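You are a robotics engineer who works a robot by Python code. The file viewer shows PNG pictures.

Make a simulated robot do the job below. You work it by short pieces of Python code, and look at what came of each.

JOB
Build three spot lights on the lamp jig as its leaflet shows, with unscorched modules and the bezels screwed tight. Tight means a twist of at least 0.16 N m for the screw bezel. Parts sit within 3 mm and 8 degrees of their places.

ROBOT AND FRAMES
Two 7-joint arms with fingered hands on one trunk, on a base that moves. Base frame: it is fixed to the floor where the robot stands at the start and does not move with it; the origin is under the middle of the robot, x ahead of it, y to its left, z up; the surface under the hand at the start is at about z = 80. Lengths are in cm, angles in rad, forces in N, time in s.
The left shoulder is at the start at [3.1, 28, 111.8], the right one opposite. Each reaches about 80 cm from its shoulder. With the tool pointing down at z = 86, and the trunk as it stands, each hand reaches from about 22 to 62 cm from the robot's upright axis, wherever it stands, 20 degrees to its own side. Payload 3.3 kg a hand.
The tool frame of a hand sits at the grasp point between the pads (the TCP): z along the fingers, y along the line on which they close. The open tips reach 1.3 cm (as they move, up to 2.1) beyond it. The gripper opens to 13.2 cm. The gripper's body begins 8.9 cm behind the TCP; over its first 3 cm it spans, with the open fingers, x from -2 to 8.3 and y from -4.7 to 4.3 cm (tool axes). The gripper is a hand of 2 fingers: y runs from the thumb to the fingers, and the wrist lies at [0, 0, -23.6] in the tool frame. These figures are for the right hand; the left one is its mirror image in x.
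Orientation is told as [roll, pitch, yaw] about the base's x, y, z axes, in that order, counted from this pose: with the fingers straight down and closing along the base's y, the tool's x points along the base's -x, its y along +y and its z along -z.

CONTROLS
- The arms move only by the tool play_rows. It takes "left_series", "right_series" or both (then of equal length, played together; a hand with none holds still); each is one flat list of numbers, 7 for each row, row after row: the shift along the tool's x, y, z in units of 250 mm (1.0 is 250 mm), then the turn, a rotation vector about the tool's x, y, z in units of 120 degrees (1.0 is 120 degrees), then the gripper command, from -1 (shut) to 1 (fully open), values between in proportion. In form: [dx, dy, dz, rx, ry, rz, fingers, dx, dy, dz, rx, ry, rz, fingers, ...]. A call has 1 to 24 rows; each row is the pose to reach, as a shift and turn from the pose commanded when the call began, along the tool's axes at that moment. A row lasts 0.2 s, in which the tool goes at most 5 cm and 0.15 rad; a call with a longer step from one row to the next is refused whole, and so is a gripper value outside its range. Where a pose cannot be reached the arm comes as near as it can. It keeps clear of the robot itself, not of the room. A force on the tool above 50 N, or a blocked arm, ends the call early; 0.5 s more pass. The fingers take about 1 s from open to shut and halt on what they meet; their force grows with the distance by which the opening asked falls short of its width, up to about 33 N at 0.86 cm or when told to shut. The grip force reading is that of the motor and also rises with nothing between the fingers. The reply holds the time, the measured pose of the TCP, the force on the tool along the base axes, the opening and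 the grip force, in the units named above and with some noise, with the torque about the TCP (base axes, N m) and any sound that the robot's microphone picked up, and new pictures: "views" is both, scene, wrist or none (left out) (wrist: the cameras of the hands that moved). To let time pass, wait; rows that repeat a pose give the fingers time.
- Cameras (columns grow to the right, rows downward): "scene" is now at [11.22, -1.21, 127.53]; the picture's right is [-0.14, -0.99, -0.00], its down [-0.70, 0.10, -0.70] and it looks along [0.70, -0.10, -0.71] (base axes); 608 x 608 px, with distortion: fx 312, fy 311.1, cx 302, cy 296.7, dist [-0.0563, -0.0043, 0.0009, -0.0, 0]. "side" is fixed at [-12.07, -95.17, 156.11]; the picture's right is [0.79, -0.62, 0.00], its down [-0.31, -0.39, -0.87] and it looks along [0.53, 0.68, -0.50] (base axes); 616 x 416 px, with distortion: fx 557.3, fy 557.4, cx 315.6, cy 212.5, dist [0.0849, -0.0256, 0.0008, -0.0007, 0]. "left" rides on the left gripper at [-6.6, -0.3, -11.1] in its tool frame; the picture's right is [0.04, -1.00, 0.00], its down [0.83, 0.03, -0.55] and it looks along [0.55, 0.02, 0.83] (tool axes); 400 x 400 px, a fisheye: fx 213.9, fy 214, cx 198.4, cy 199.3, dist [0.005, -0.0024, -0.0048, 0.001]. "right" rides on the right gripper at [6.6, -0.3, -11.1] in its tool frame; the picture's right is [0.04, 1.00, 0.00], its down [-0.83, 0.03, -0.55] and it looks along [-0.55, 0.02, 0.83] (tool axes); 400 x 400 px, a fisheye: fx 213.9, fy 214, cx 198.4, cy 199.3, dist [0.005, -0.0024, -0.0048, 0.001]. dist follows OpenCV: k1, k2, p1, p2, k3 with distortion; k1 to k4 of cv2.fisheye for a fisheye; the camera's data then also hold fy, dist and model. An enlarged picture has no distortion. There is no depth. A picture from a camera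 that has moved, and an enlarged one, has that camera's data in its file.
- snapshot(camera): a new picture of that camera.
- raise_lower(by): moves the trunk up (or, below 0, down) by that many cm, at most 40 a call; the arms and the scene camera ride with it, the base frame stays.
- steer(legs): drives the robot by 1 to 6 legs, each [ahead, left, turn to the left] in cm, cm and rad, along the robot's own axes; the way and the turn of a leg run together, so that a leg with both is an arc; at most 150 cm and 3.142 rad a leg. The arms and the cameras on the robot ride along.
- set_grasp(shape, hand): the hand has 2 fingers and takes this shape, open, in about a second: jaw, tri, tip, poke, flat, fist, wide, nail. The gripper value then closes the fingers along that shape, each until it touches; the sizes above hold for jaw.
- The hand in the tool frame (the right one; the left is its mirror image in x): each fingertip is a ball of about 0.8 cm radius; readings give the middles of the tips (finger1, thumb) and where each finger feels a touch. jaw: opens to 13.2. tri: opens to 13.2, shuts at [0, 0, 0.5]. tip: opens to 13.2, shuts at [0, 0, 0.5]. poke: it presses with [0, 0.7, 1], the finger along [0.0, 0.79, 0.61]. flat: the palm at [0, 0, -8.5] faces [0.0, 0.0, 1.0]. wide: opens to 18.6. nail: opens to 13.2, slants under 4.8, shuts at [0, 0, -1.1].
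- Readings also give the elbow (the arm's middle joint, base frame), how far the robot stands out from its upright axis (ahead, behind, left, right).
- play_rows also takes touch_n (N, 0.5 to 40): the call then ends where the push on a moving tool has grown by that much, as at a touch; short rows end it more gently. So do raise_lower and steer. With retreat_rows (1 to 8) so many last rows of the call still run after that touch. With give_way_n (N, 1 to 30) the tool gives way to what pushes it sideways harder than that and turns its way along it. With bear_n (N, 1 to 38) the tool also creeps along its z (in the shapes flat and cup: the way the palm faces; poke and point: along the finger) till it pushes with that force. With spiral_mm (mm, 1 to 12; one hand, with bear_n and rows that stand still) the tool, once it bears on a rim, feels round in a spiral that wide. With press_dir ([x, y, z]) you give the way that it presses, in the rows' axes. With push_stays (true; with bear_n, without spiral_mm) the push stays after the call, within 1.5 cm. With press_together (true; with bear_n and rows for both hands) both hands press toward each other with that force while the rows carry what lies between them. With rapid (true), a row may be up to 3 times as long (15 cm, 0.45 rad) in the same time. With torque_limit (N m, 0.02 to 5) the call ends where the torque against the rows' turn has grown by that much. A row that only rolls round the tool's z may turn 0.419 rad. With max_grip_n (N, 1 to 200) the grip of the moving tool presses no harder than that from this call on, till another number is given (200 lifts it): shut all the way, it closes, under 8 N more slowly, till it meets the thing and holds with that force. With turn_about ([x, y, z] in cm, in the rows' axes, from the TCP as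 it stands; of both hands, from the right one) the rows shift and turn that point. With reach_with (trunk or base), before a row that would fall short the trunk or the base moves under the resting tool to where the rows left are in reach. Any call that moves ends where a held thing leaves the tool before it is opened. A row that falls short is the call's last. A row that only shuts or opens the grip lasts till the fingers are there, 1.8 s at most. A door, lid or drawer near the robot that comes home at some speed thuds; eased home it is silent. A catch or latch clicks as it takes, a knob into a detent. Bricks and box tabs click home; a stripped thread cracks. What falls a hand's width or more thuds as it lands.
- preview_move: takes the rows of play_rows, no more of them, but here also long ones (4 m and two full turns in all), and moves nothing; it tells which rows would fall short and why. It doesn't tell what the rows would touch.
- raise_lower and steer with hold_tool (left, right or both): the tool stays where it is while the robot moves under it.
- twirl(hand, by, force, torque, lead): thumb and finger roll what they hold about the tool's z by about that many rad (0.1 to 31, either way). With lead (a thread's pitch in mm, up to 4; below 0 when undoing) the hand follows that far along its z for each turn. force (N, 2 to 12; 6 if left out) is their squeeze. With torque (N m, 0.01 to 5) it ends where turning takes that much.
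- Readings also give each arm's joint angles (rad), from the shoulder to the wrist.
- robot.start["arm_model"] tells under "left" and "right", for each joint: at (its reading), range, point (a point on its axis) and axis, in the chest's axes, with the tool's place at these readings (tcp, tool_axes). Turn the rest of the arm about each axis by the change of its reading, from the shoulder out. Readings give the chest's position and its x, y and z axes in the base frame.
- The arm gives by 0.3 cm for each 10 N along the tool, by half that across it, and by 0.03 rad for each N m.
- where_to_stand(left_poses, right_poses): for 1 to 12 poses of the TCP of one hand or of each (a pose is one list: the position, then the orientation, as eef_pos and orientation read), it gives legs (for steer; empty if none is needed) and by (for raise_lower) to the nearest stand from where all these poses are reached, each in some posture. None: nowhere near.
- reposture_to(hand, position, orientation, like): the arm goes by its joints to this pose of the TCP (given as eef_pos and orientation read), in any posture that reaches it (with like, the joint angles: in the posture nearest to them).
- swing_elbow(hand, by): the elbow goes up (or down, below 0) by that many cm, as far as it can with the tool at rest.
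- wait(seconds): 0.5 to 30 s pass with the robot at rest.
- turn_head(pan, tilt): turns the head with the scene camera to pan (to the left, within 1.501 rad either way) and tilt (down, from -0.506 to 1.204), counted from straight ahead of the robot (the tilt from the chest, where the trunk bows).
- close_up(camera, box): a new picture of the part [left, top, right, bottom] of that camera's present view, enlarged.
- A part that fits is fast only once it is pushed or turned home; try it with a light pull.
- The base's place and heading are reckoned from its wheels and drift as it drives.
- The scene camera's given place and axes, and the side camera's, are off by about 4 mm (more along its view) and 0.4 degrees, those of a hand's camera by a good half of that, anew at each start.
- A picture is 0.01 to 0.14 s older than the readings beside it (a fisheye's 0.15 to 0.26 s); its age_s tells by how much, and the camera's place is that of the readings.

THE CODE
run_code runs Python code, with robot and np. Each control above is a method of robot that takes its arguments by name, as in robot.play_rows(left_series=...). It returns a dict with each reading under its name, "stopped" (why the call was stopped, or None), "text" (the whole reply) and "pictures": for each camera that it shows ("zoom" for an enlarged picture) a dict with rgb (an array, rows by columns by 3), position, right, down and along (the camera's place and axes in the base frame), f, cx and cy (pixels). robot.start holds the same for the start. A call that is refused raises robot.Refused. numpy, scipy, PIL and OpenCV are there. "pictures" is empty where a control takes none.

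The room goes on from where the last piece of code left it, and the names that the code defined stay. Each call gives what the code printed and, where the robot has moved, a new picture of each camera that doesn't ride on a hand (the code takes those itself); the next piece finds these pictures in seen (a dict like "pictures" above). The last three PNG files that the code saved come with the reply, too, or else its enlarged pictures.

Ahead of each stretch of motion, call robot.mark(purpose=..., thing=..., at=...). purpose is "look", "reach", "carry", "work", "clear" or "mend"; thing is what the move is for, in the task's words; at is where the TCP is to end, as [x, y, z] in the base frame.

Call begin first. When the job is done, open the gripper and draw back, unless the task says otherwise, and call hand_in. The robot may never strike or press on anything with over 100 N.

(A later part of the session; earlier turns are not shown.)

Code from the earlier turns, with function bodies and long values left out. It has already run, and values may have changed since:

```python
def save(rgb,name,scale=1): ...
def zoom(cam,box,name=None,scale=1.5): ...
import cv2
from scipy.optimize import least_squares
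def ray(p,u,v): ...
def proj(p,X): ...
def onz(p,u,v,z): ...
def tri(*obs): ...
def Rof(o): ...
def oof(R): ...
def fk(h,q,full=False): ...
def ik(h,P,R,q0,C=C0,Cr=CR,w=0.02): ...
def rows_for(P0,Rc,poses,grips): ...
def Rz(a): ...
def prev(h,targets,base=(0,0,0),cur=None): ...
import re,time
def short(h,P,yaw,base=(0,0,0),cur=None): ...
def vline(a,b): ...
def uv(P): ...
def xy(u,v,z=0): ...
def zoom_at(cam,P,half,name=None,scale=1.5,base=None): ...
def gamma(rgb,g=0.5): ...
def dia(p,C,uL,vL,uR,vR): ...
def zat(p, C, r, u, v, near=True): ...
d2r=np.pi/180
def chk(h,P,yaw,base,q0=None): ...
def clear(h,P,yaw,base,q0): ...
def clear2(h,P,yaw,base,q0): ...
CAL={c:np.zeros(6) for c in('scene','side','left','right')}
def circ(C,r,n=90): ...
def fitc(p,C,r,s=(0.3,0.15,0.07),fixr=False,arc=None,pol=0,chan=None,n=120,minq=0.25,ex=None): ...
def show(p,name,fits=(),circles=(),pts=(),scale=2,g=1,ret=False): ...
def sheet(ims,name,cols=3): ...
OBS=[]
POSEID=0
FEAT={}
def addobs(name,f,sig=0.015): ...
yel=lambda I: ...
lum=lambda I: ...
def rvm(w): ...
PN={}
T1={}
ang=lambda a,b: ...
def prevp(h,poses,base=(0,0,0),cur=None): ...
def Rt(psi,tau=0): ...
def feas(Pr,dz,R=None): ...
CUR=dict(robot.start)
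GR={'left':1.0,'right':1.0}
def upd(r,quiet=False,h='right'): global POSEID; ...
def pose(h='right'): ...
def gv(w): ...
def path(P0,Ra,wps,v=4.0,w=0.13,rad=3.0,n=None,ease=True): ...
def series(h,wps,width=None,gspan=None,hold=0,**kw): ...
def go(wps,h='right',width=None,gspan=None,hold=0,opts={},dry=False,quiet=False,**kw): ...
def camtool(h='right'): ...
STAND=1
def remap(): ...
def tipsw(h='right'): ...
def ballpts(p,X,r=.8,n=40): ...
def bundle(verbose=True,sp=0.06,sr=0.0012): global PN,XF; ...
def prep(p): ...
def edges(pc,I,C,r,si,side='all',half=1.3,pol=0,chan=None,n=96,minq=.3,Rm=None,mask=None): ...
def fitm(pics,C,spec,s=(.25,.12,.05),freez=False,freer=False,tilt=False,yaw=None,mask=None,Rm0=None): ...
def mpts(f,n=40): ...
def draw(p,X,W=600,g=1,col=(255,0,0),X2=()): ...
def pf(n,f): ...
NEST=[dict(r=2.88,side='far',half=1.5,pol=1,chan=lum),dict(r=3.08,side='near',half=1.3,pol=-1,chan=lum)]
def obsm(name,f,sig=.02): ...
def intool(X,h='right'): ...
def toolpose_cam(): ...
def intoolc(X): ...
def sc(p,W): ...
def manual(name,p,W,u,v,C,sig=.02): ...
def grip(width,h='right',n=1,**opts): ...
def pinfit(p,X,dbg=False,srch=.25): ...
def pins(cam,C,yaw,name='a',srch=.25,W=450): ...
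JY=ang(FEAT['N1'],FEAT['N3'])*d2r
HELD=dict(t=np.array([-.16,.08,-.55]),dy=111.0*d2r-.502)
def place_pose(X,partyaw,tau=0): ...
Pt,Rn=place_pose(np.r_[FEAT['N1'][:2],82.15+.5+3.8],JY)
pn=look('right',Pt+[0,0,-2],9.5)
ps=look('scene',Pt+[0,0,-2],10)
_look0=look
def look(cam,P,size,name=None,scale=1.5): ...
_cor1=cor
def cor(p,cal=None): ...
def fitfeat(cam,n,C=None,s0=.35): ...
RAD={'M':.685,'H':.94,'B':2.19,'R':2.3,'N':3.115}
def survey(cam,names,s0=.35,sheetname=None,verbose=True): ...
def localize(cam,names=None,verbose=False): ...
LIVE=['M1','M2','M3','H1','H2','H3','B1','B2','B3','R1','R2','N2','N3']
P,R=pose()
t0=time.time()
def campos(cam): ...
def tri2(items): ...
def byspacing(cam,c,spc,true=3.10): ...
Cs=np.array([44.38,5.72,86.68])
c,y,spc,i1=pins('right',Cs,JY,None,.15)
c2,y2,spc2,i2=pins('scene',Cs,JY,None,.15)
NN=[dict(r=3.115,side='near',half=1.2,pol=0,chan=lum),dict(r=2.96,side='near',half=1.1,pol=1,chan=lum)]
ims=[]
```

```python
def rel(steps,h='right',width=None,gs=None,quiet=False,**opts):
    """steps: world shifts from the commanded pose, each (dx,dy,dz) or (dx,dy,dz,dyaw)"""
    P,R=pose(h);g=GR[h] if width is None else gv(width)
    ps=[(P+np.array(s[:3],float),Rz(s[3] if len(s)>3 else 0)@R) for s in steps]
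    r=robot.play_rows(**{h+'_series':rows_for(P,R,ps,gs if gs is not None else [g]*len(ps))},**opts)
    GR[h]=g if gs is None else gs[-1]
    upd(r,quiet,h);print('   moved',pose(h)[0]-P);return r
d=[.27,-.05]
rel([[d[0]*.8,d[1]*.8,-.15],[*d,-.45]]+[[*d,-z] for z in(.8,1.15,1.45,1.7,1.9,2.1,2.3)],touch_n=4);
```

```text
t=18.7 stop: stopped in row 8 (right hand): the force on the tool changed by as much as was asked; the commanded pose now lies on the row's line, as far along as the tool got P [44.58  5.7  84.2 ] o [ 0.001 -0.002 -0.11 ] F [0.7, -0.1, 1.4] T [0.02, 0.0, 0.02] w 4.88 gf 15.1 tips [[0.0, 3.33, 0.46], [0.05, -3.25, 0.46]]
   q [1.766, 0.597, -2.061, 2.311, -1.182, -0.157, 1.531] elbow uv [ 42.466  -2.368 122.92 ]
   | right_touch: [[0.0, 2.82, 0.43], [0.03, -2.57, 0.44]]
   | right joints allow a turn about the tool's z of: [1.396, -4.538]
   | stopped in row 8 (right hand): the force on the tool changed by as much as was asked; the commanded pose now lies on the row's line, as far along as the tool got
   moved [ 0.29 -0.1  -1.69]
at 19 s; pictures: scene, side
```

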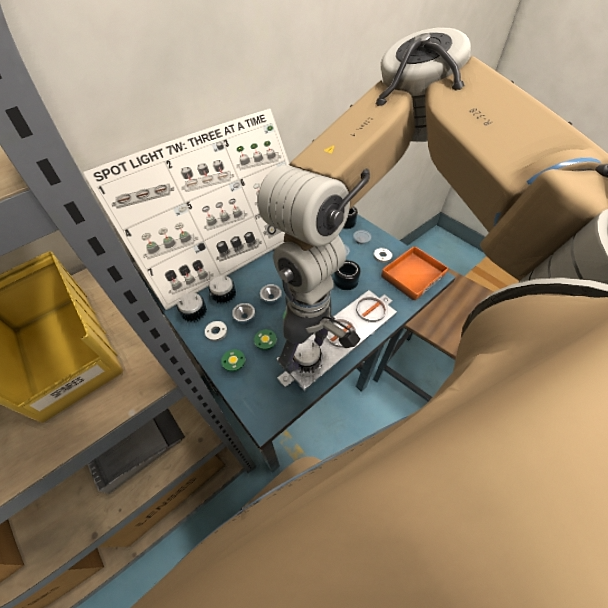

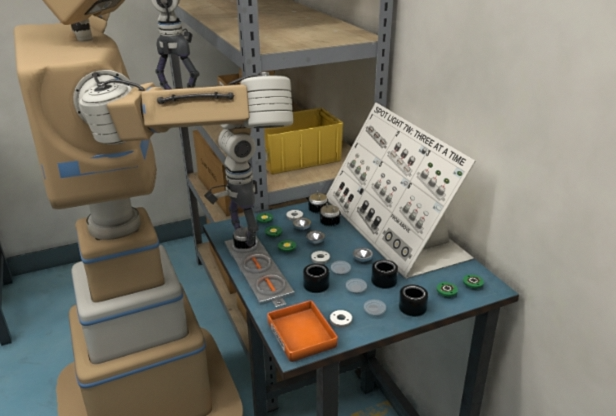

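```python
localize('right',['M1','M2','M3','H1']);localize('scene',['M1','M2','H1','H3','B1','R1','R2','N3'])
Cs=np.array([44.58,5.72,84.95])
c,y,spc,i1=pins('right',Cs,JY,None,.15);c2,y2,spc2,i2=pins('scene',Cs,JY,None,.15)
print(tri2([(campos('right'),c),(campos('scene'),c2)]),byspacing('right',c,spc))
remap();print([T1[k] for k in('J_nl','J_fl','J_nr','J_fr','tabR','S2','H1','H2')])
p=look('side',Cs-[0,0,2],12);p2=look('scene',Cs-[0,0,2],10)
a_=np.linspace(0,6.28,40)
sheet([draw(p,circ(np.r_[FEAT['N1'][:2],84.8],2.3,24),900,.7,X2=circ(FEAT['N1'],3.115,24)),draw(p2,[],900,.7)],'a',2)
```

```text
right marks ['M2', 'M3', 'H1'] shift [ 0.029  0.091 -0.151] sd [0.019 0.02  0.037] res 0.009
scene marks ['M1', 'M2', 'H1', 'H3', 'R1', 'R2', 'N3'] shift [-0.019  0.018 -0.002] sd [0.041 0.041 0.028] res 0.003
right pins [44.542  5.812 84.95 ] yaw 75.9 spacing 3.058
scene pins [44.593  5.872 84.95 ] yaw 76.0 spacing 3.100
(array([44.638,  5.805, 84.801]), [0.0, 0.0]) [44.634  5.805 84.807]
[array([41.677, 10.511, 80.934]), array([49.435,  8.698, 80.838]), array([ 35.532, -14.714,  80.977]), array([ 43.203, -16.565,  80.99 ]), array([ 37.756, -17.501,  80.238]), array([69.346,  2.823, 83.82 ]), array([63.563, 10.902, 80.796]), array([56.424, -9.204, 80.805])]
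at 19 s; pictures: a.png
```

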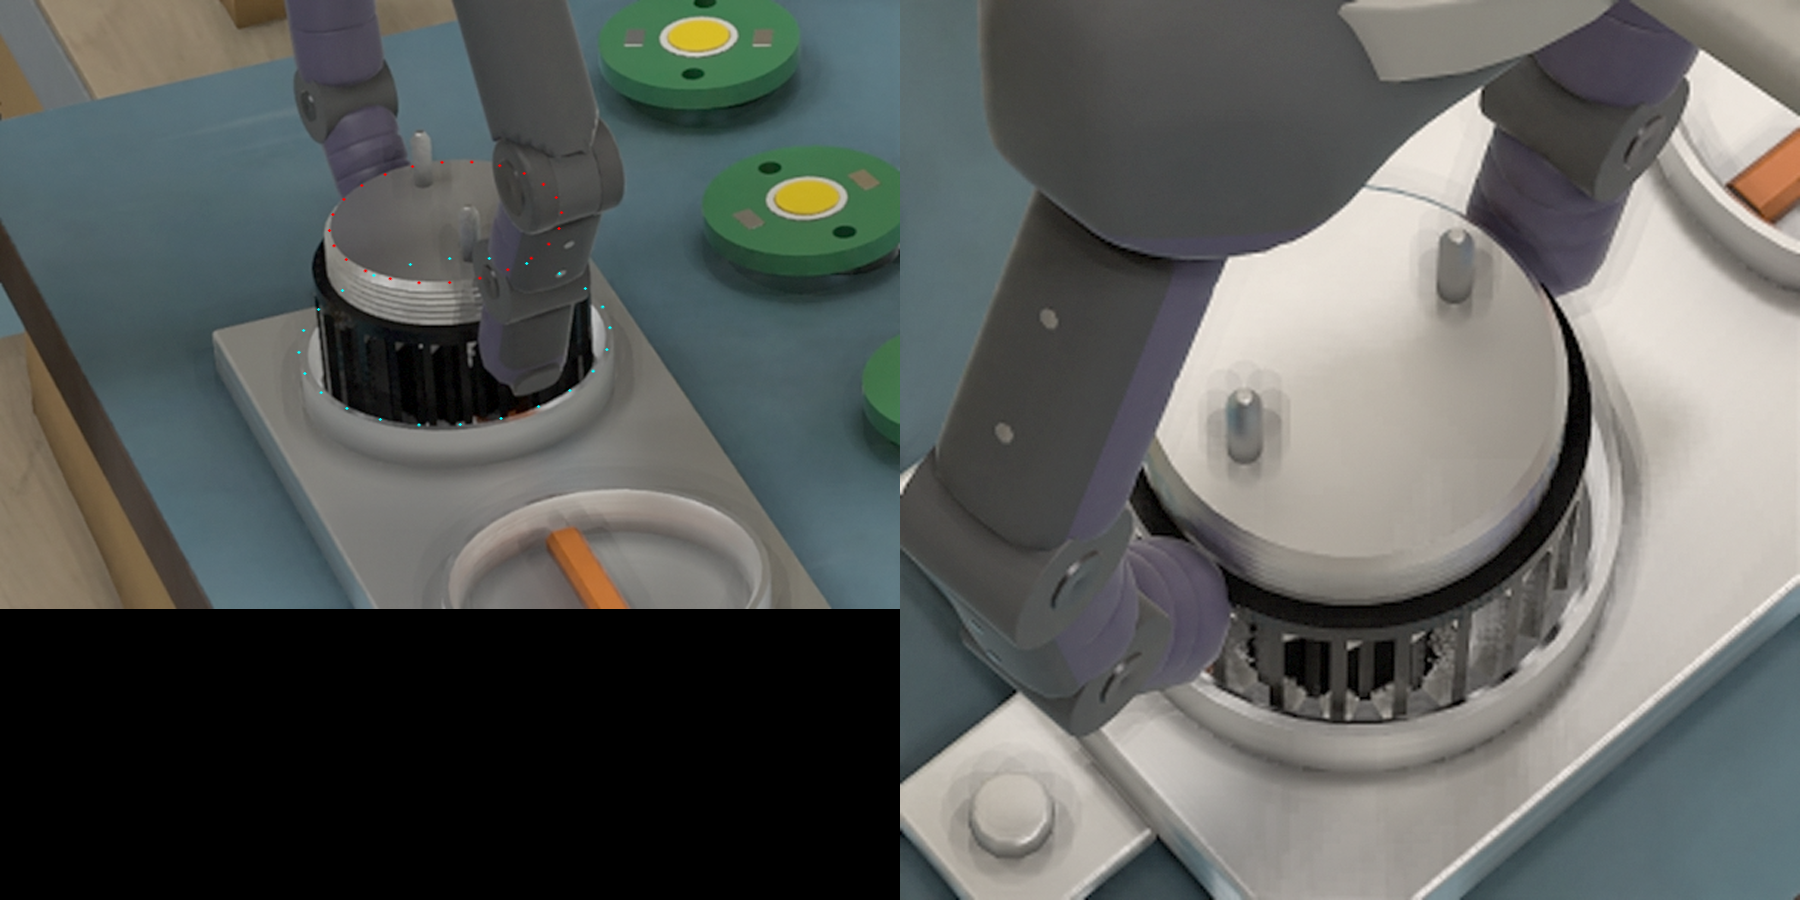

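```python
PIN={1:dict(c=np.array([44.636,5.805,84.8]),yaw=75.95*d2r)}
cS2,yS2,_,i1=pins('scene',np.r_[T1['S2'][:2],83.8],86.5*d2r,None);cS1,yS1,_,i2=pins('scene',np.r_[T1['S1'][:2],83.8],60.7*d2r,None)
P,R=pose()
robot.mark(purpose='clear',thing='heat sink',at=[float(P[0]),float(P[1]),88.5])
grip(6.8)
print(np.linalg.norm(cS2-T1['S2']))
Rg=Rt(42);robot.mark(purpose='reach',thing='heat sink',at=[float(cS2[0]),float(cS2[1]),83.15])
go([(P+[0,0,5.5],R),(np.r_[cS2[:2],89.5],Rg),(np.r_[cS2[:2],83.15],Rg)],v=[2.2,4,1.6],rad=2.5)
c,y,spc,i3=pins('right',cS2,yS2,None,.35);cc=byspacing('right',c,spc);print(cc,intoolc(cc))
p=look('right',cS2,9);sheet(i1+i2+i3+[draw(p,[],450,.7)],'a',4)
```

```text
scene pins [69.339  2.793 83.8  ] yaw 86.3 spacing 3.107
scene pins [71.123 10.092 83.8  ] yaw 61.2 spacing 3.110
t=19.6 stop: None P [44.55  5.68 84.16] o [-0.001  0.    -0.111] F [-0.3, -1.0, 0.3] T [-0.02, -0.02, 0.01] w 6.84 gf 0.1 tips [[-0.02, 4.22, 0.59], [-0.04, -4.28, 0.49]]
   q [1.766, 0.597, -2.063, 2.311, -1.182, -0.159, 1.532] elbow uv [ 42.853  -2.481 122.9  ]
   | left_mean force: [-0.12, -0.15, 0.02]
   | right_mean force: [0.04, 0.02, 0.7]
   | right joints allow a turn about the tool's z of: [1.396, -4.538]
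0.03709241984895576
t=23.3 stop: None P [69.55  2.82 83.19] o [0.001 0.    0.498] F [-0.2, 0.2, -0.4] T [0.01, 0.01, -0.01] w 6.85 gf 0.1 tips [[-0.02, 4.22, 0.59], [-0.04, -4.28, 0.49]]
   q [1.655, 0.016, -2.33, 0.728, -1.049, 0.581, 0.124] elbow uv [ 46.561  13.617 119.46 ]
   | right joints allow a turn about the tool's z of: [3.142, -3.316]
right pins [69.315  2.761 83.8  ] yaw 85.9 spacing 3.147
[69.231  2.712 83.959] [ 0.257  0.03  -0.728]
at 23 s; pictures: scene, side, a.png
```

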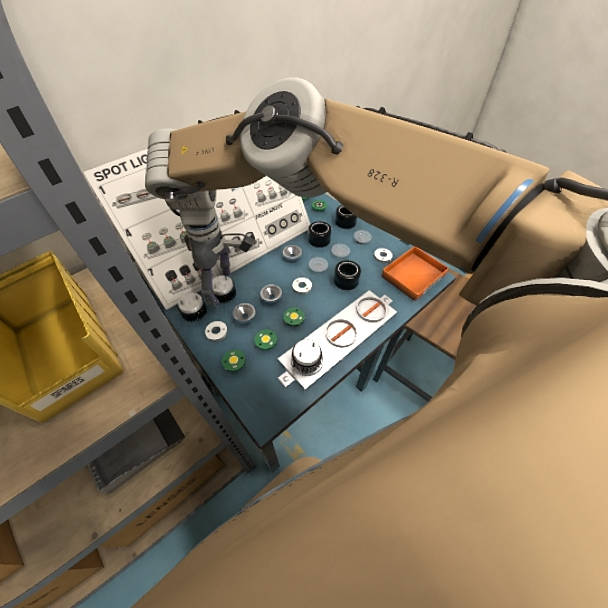

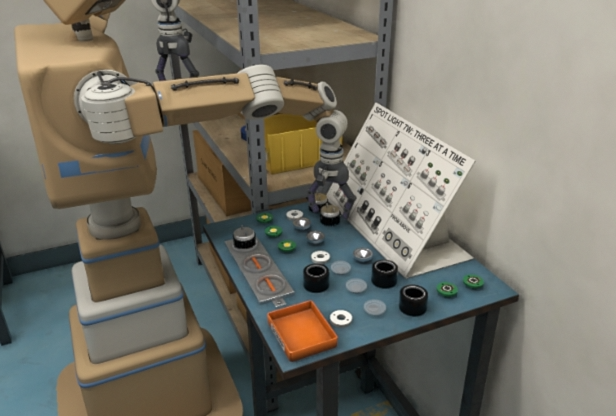

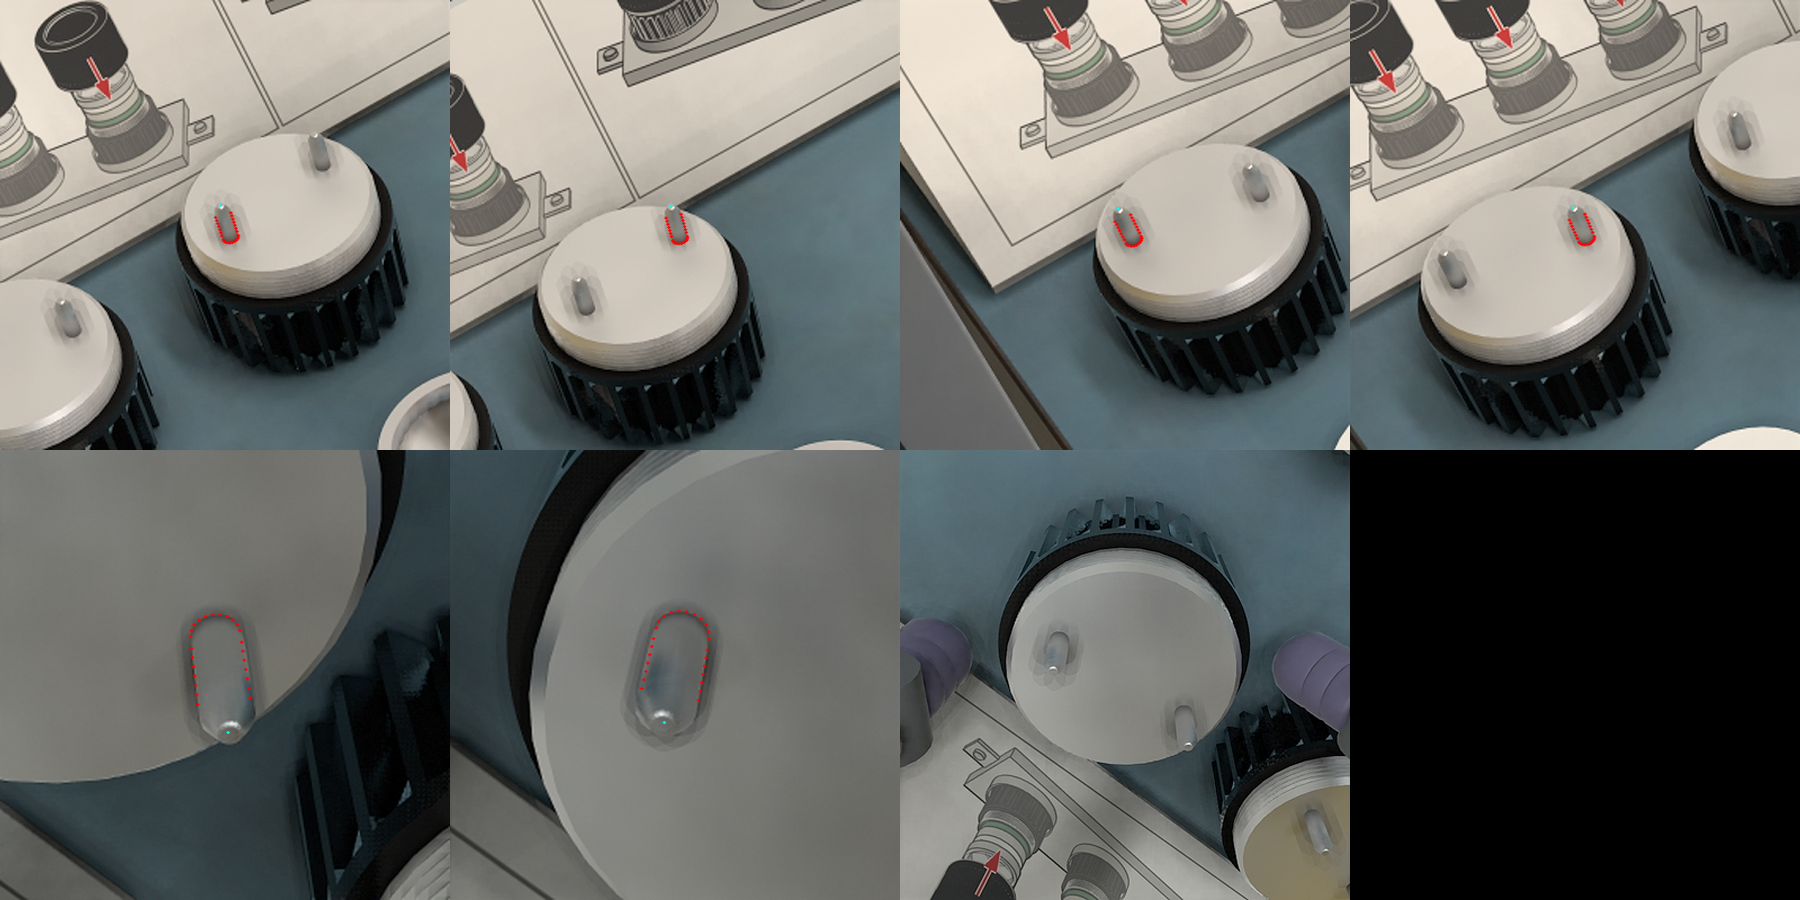

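```python
def center_grip(t,force,h='right',dz=0):
    """t: offset of the part in the tool frame; shift level over it, then shut"""
    P,R=pose(h);w=R@np.array([t[0],t[1],0.]);w[2]=dz
    if np.linalg.norm(w)>.12: rel([w,w],gs=[GR[h],-1.],max_grip_n=force)
    else: grip(0,max_grip_n=force)
center_grip([.25,.03],15)
def held_sink(Cg,yg,srch=.3):
    c,y,spc,ims=pins('right',Cg,yg,None,srch);cc=byspacing('right',c,spc)
    Pc,Rc=toolpose_cam();HELD.update(t=Rc.T@(cc-Pc),dy=y-oof(Rc)[2]);print('held',HELD['t'],np.degrees(HELD['dy']));return ims
P,R=pose();ims=held_sink(P+R@[0,0,-.7],yS2)
Pt,Rn=place_pose(np.r_[FEAT['N2'][:2],82.0+.6+3.8],JY)
robot.mark(purpose='carry',thing='heat sink',at=[float(Pt[0]),float(Pt[1]),84.2])
def joints_uv():
    Cr=np.array(CUR['chest axes']).T;pts=fk('right',CUR['right_joint angles'],True)[2]@Cr.T+CUR['chest position'];return np.array([uv(p) for p in pts])
print(joints_uv()[3:6])
pw=look('scene',xy(*joints_uv()[5])+[0,0,2],30);pw2=look('side',xy(*joints_uv()[5])+[0,0,2],30)
sheet([draw(pw,[xy(*j) for j in joints_uv()],700),draw(pw2,[xy(*j) for j in joints_uv()],1000)],'b',2)
go([(P+[0,0,5.3],R),(Pt+[0,0,3.3],Rn),(Pt,Rn)],v=[2,4,1.5],rad=2.5)
def sink_offset(n,marksR,marksS,tau=0):
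    sh=localize('right',marksR);localize('scene',marksS)
    P,R=toolpose_cam();Cs=P+R@HELD['t']+(sh if sh is not None else 0)
    c,y,spc,i1=pins('right',Cs,JY,None,.2);cc=byspacing('right',c,spc)
    c2,y2,spc2,i2=pins('scene',cc,JY,None,.2)
    X,e=tri2([(campos('right'),c),(campos('scene'),c2)]);print('by spacing',cc,'by two',X,e,'nest',FEAT[n])
    ims=i1+i2
    for cam in('right','scene'):
        p=look(cam,FEAT[n]+[0,0,1],9);f=fitm([p],FEAT[n],NN,s=(.12,.05));pf(cam,f);ims.append(draw(p,mpts(f),450))
    sheet(ims,'a',4);return cc,y
cc,y=sink_offset('N2',['M1','M2','M3','H1','H2','B1','R1','R2'],['M1','M2','H1','H3','B1','R1','R2','M3'])
```

```text
t=24.8 stop: None P [69.15  2.72 83.11] o [-0.001  0.001  0.505] F [-0.4, 0.3, 0.6] T [0.04, -0.02, -0.01] w 4.88 gf 15.1 tips [[0.01, 3.23, 0.46], [-0.03, -3.32, 0.42]]
   q [1.662, 0.033, -2.313, 0.764, -1.052, 0.555, 0.124] elbow uv [ 46.556  13.123 119.59 ]
   | right_touch: [[-0.01, 2.83, 0.45], [-0.11, -2.66, 0.36]]
   | right joints allow a turn about the tool's z of: [3.316, -3.316]
   moved [-0.4  -0.1  -0.08]
right pins [69.427  2.944 83.81 ] yaw 86.6 spacing 3.159
held [-0.142  0.051 -0.728] 57.576507526994185
[[ 46.553  13.124 119.892]
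 [ 63.526  21.26  113.122]
 [ 66.397  18.818 107.125]]
t=28.5 stop: None P [42.34 -3.01 85.71] o [0.004 0.002 0.324] F [0.3, 0.4, -1.3] T [0.01, 0.03, 0.02] w 4.87 gf 14.6 tips [[0.01, 3.23, 0.46], [-0.01, -3.18, 0.5]]
   q [1.881, 0.962, -2.14, 2.339, -1.216, -0.106, 0.757] elbow uv [ 35.475 -10.603 123.49 ]
   | right_touch: [[-0.02, 2.85, 0.43], [0.01, -2.72, 0.38]]
   | right joints allow a turn about the tool's z of: [2.269, -3.665]
right marks ['M2', 'M3', 'H1', 'B1'] shift [-0.192 -0.084 -0.081] sd [0.02  0.017 0.019] res 0.005
scene marks ['M1', 'M2', 'H1', 'H3', 'R1', 'R2', 'M3'] shift [-0.02   0.016 -0.009] sd [0.042 0.043 0.034] res 0.002
right pins [42.249 -2.959 86.237] yaw 76.4 spacing 3.123
scene pins [42.209 -2.978 86.313] yaw 81.5 spacing 2.735
by spacing [42.203 -2.977 86.313] by two [42.207 -2.977 86.311] [0.003, 0.003] nest [42.426 -2.974 81.997]
right [42.406 -3.051 81.997] yaw 0.0 tilt [0. 0.] r [3.115 2.96 ] rms 0.007 frac 0.47
scene [42.429 -2.961 81.997] yaw 0.0 tilt [0. 0.] r [3.115 2.96 ] rms 0.008 frac 0.69
at 29 s; pictures: scene, side, b.png, a.png
```

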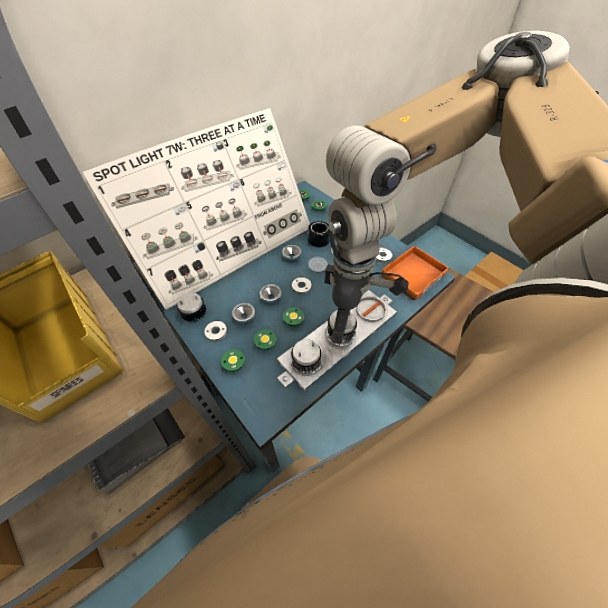

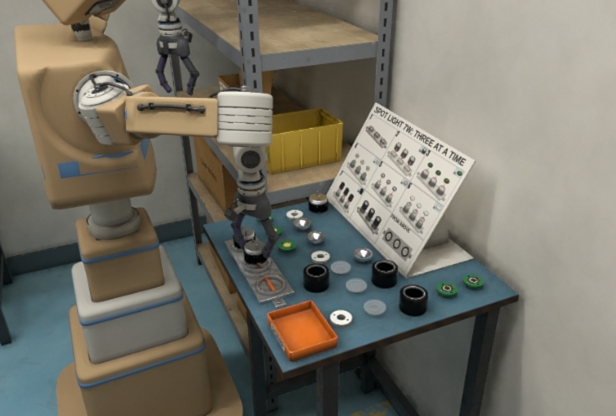

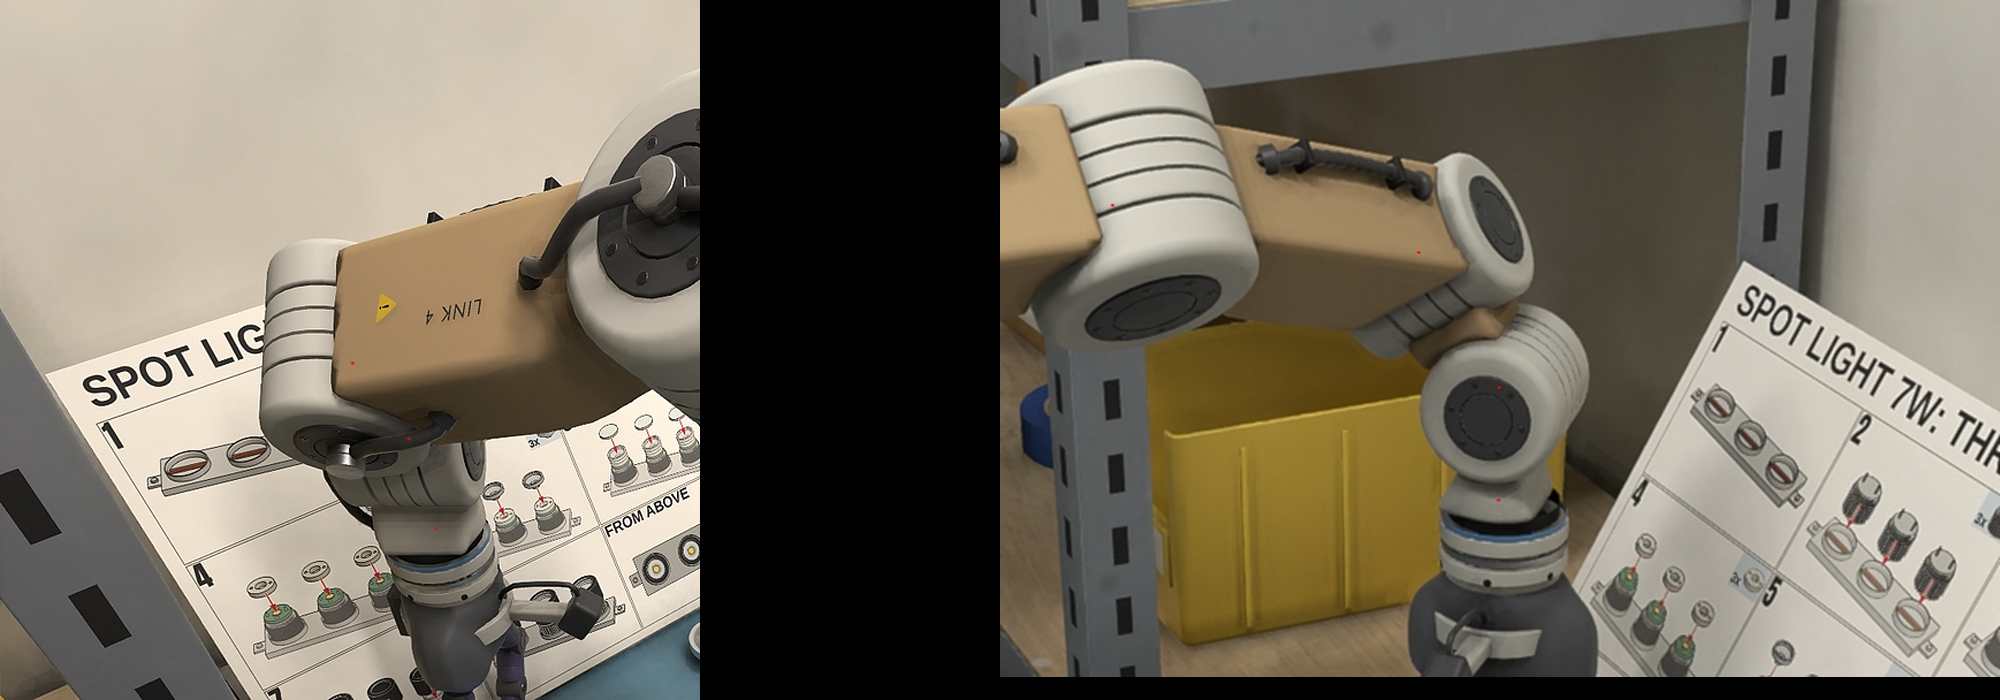

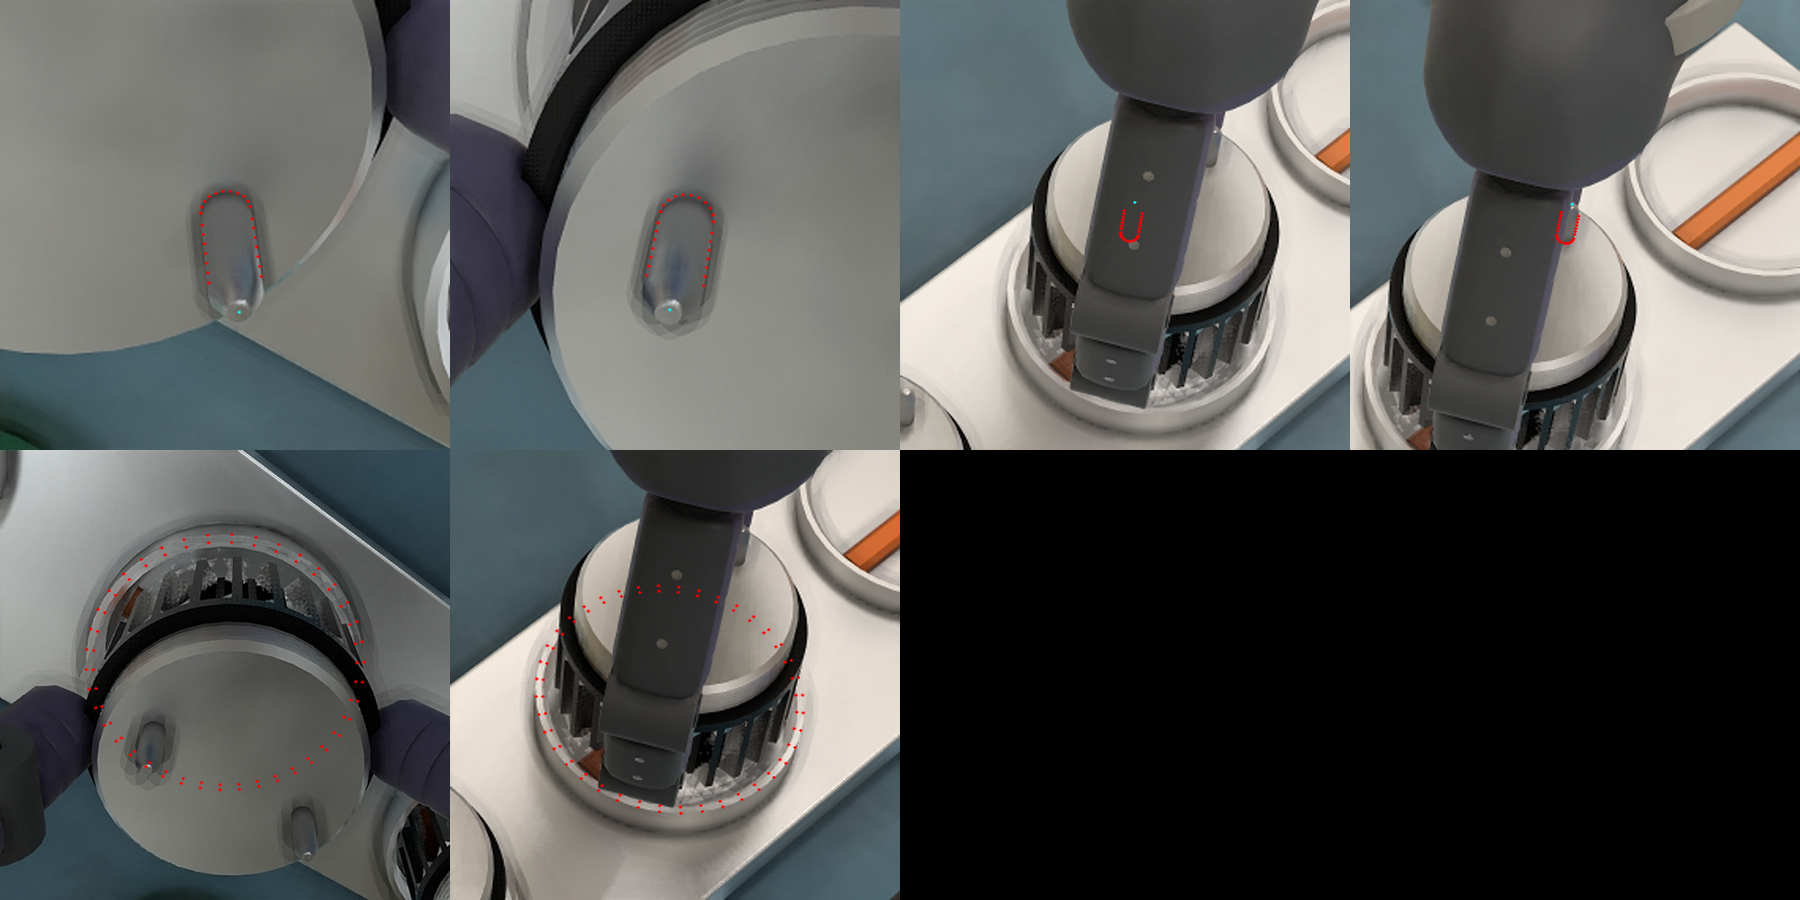

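```python
d=[.2,-.03]
rel([[d[0]*.8,d[1]*.8,-.1],[*d,-.3]]+[[*d,-z] for z in(.6,.95,1.25,1.5,1.7,1.9)],touch_n=4)
def seated(n,marksR,g=84.8):
    localize('right',marksR)
    c,y,spc,i1=pins('right',np.r_[FEAT[n][:2],g],JY,None,.25);cc=byspacing('right',c,spc);print('top',cc,'off',cc[:2]-FEAT[n][:2])
    p=look('right',FEAT[n]+[0,0,2],9);sheet(i1+[draw(p,[],450,.7)],'a',3);return c,y,cc
c,y,cc=seated('N2',['M1','M2','M3','H1','H2','B1'])
```

```text
t=30.2 stop: stopped in row 6 (right hand): the force on the tool changed by as much as was asked; the commanded pose now lies on the row's line, as far along as the tool got P [42.74 -3.08 84.69] o [0.004 0.002 0.324] F [-0.9, -0.8, -0.9] T [-0.01, 0.01, 0.0] w 4.87 gf 15.2 tips [[0.01, 3.23, 0.46], [-0.01, -3.18, 0.5]]
   q [1.848, 0.955, -2.142, 2.309, -1.201, -0.131, 0.737] elbow uv [ 35.739 -10.242 123.09 ]
   | right_touch: [[0.0, 2.72, 0.53], [0.0, -2.65, 0.41]]
   | right joints allow a turn about the tool's z of: [2.269, -3.665]
   | stopped in row 6 (right hand): the force on the tool changed by as much as was asked; the commanded pose now lies on the row's line, as far along as the tool got
   moved [ 0.4  -0.07 -1.02]
right marks ['M2', 'M3', 'H1', 'B1'] shift [-0.068  0.186 -0.075] sd [0.021 0.017 0.019] res 0.013
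right pins [42.68  -2.923 84.8  ] yaw 76.6 spacing 3.150
top [42.577 -2.96  84.977] off [0.151 0.013]
at 30 s; pictures: scene, side, a.png
```

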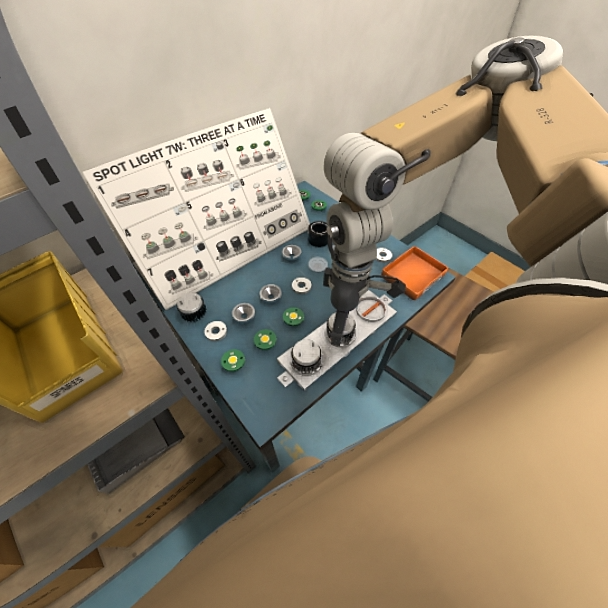

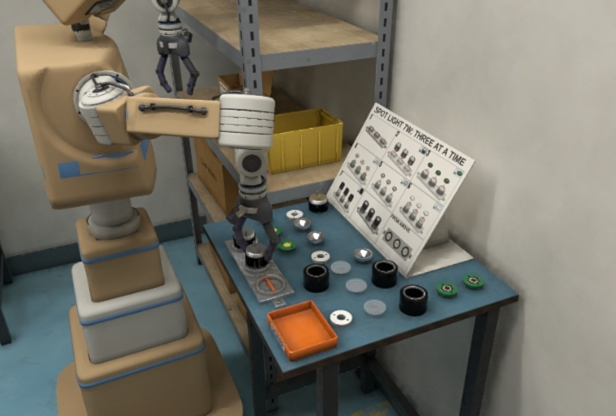

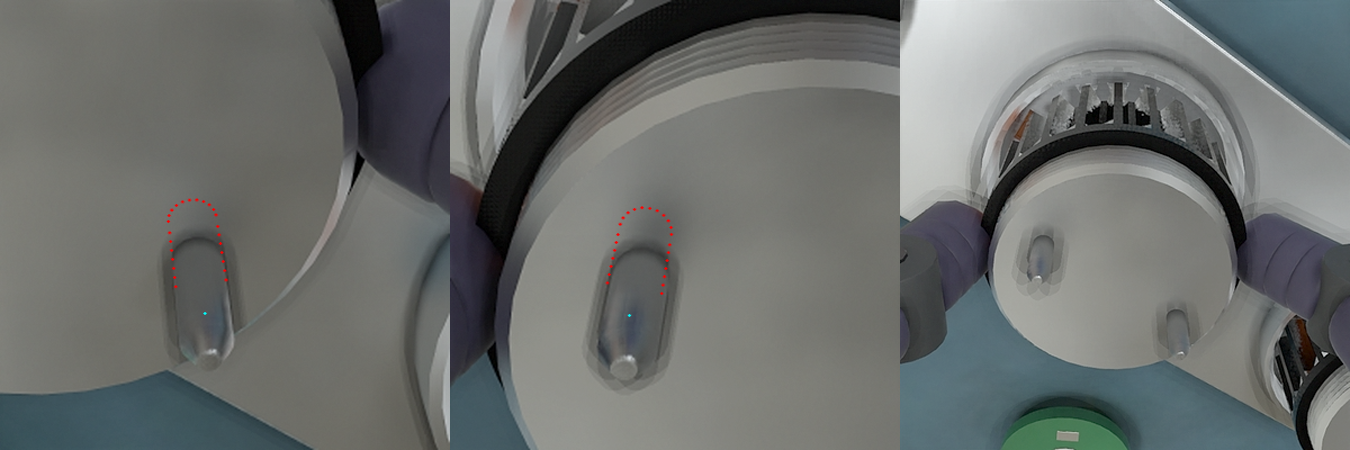

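```python
c,y,spc,i1=pins('right',np.r_[42.7,-2.95,85.25],JY,None,.3);cc=byspacing('right',c,spc);print('top',cc,'off',cc[:2]-FEAT['N2'][:2])
p=look('right',FEAT['N2']+[0,0,2],9);f=fitm([p],FEAT['N2'],NN,s=(.12,.05));pf('nest',f)
p2=look('side',FEAT['N2']+[0,0,2],10)
sheet(i1+[draw(p,mpts(f),450,.7),draw(p2,[],660,.7)],'a',2)
def ptips(row,h='right'):
    t=robot.preview_move(**{h+'_series':list(row)+[GR[h]]})['text']
    m=re.search(r'\(base frame\): (\[\[.*\]\])',t);return np.array(eval(m.group(1)))
def cmd_pose(h='right',n=14):
    tips=np.array(CUR[h+'_fingertips']);P,R=pose(h);rng=np.random.default_rng(1);D=[];Y=[]
    for k in range(n):
        d=rng.uniform(-4,4,3);d[2]=-abs(d[2]);D.append(d);Y.append(ptips(list(d/25)+[0,0,0],h))
    def f(x):
        Rr=rvm(x[3:])@R;return np.concatenate([((P+x[:3]+(d+tips)@Rr.T)-y).ravel() for d,y in zip(D,Y)])
    so=least_squares(f,np.zeros(6));return P+so.x[:3],rvm(so.x[3:])@R,np.abs(so.fun).max()
t0=time.time();Pc,Rc,e=cmd_pose();print(Pc,oof(Rc),e,time.time()-t0,pose()[0],toolpose_cam()[0],oof(toolpose_cam()[1]))
```

```text
right pins [42.698 -2.901 85.25 ] yaw 76.0 spacing 3.147
top [42.603 -2.936 85.407] off [0.177 0.037]
nest [42.405 -3.013 81.997] yaw 0.0 tilt [0. 0.] r [3.115 2.96 ] rms 0.008 frac 0.40
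[42.55  -2.975 84.734] [-0.014 -0.002  0.319] 0.125233384761259 2.6966121196746826 [42.74 -3.08 84.69] [42.628 -3.21  84.677] [0.001 0.002 0.324]
at 30 s; pictures: scene, side, a.png
```

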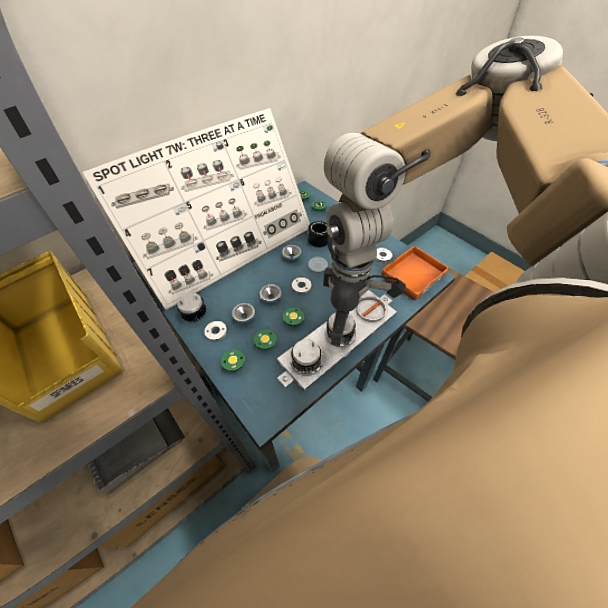

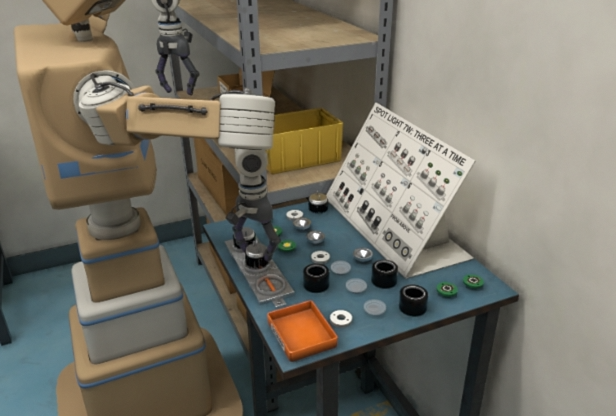

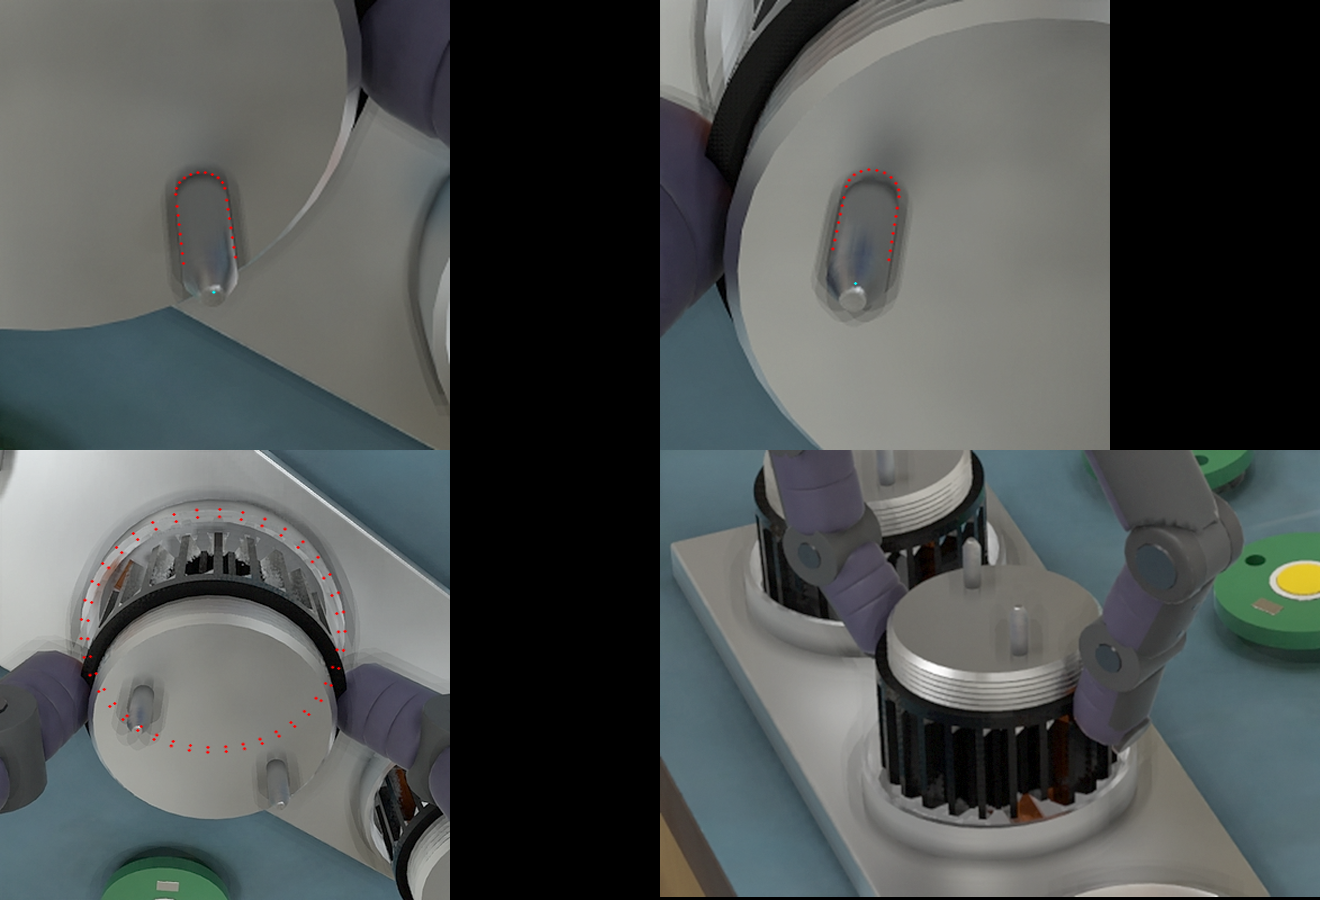

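```python
P,R=pose()
for ax in(0,1,2):
    out=[]
    for s in np.arange(0,.21,.02):
        w=np.zeros(3);w[ax]=s;out.append(ptips(list(R.T@w/25)+[0,0,0])[:,ax])
    print(ax,np.array(out).T)
tips=np.array(CUR['right_fingertips']);print(tips@R.T+P)
for w in([5,0,0],[-5,0,0],[0,5,0],[0,0,5],[0,0,10]): print(w,ptips(list(R.T@np.array(w)/25)+[0,0,0])-w)
```

```text
0 [[41.5 41.5 41.5 41.6 41.6 41.6 41.6 41.6 41.7 41.7 41.7]
 [43.6 43.6 43.6 43.6 43.7 43.7 43.7 43.7 43.7 43.8 43.8]]
1 [[ 0.2  0.2  0.2  0.2  0.2  0.2  0.3  0.3  0.3  0.3  0.4]
 [-6.  -6.  -6.  -5.9 -5.9 -5.9 -5.9 -5.9 -5.9 -5.8 -5.8]]
2 [[84.2 84.2 84.2 84.3 84.3 84.3 84.3 84.3 84.4 84.4 84.4]
 [84.3 84.3 84.3 84.4 84.4 84.4 84.4 84.4 84.5 84.5 84.5]]
[[41.701 -0.02  84.243]
 [43.76  -6.09  84.177]]
[5, 0, 0] [[41.5  0.2 84.2]
 [43.6 -6.  84.3]]
[-5, 0, 0] [[41.5  0.2 84.2]
 [43.6 -6.  84.3]]
[0, 5, 0] [[41.5  0.2 84.2]
 [43.6 -6.  84.3]]
[0, 0, 5] [[41.5  0.2 84.2]
 [43.5 -6.  84.3]]
[0, 0, 10] [[41.5  0.2 84.2]
 [43.5 -6.  84.3]]
at 30 s; pictures: scene, side
```

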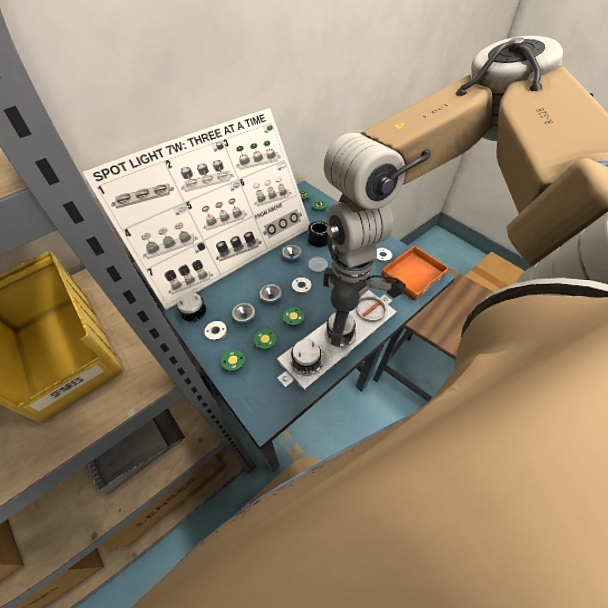

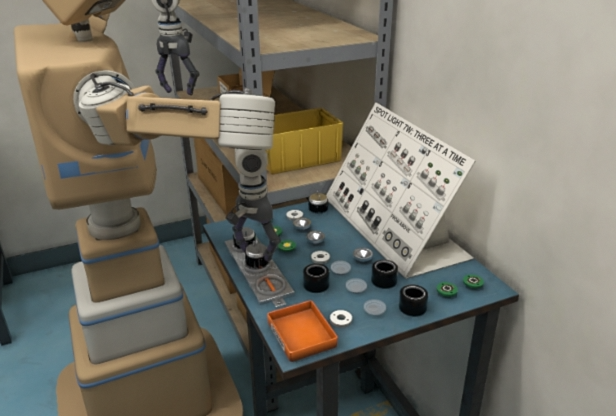

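```python
def cmd_pose(h='right',n=22):
    tips=np.array(CUR[h+'_fingertips']);P,R=pose(h);rng=np.random.default_rng(2);D=[];Y=[];W=[]
    for k in range(n):
        d=rng.uniform(-1,1,3)*[7,7,4]+[0,0,-4];w=rng.uniform(-1,1,3)*[.35,.35,1.0]
        t=robot.preview_move(**{h+'_series':list(d/25)+list(w/(2*np.pi/3))+[GR[h]]})['text']
        m=re.search(r'\(base frame\): (\[\[.*\]\])',t)
        D.append(d);W.append(rvm(w));Y.append(np.array(eval(m.group(1))))
    def f(x):
        Rr=rvm(x[3:6])@R;tt=tips+x[6:].reshape(2,3)
        return np.r_[np.concatenate([((P+x[:3]+(d+tt@w.T)@Rr.T)-y).ravel() for d,w,y in zip(D,W,Y)]),x[6:]*.03/.06]
    so=least_squares(f,np.zeros(12));return P+so.x[:3],rvm(so.x[3:6])@R,np.abs(so.fun).max(),so.x[6:]
t0=time.time();Pc,Rc,e,dt=cmd_pose();print(Pc,oof(Rc),e,dt,time.time()-t0)
```

```text
[42.572 -2.975 84.724] [-0.001 -0.001  0.321] 0.05313968762669541 [ 0.008  0.07   0.057  0.024 -0.023 -0.067] 4.569002151489258
at 30 s; pictures: scene, side
```

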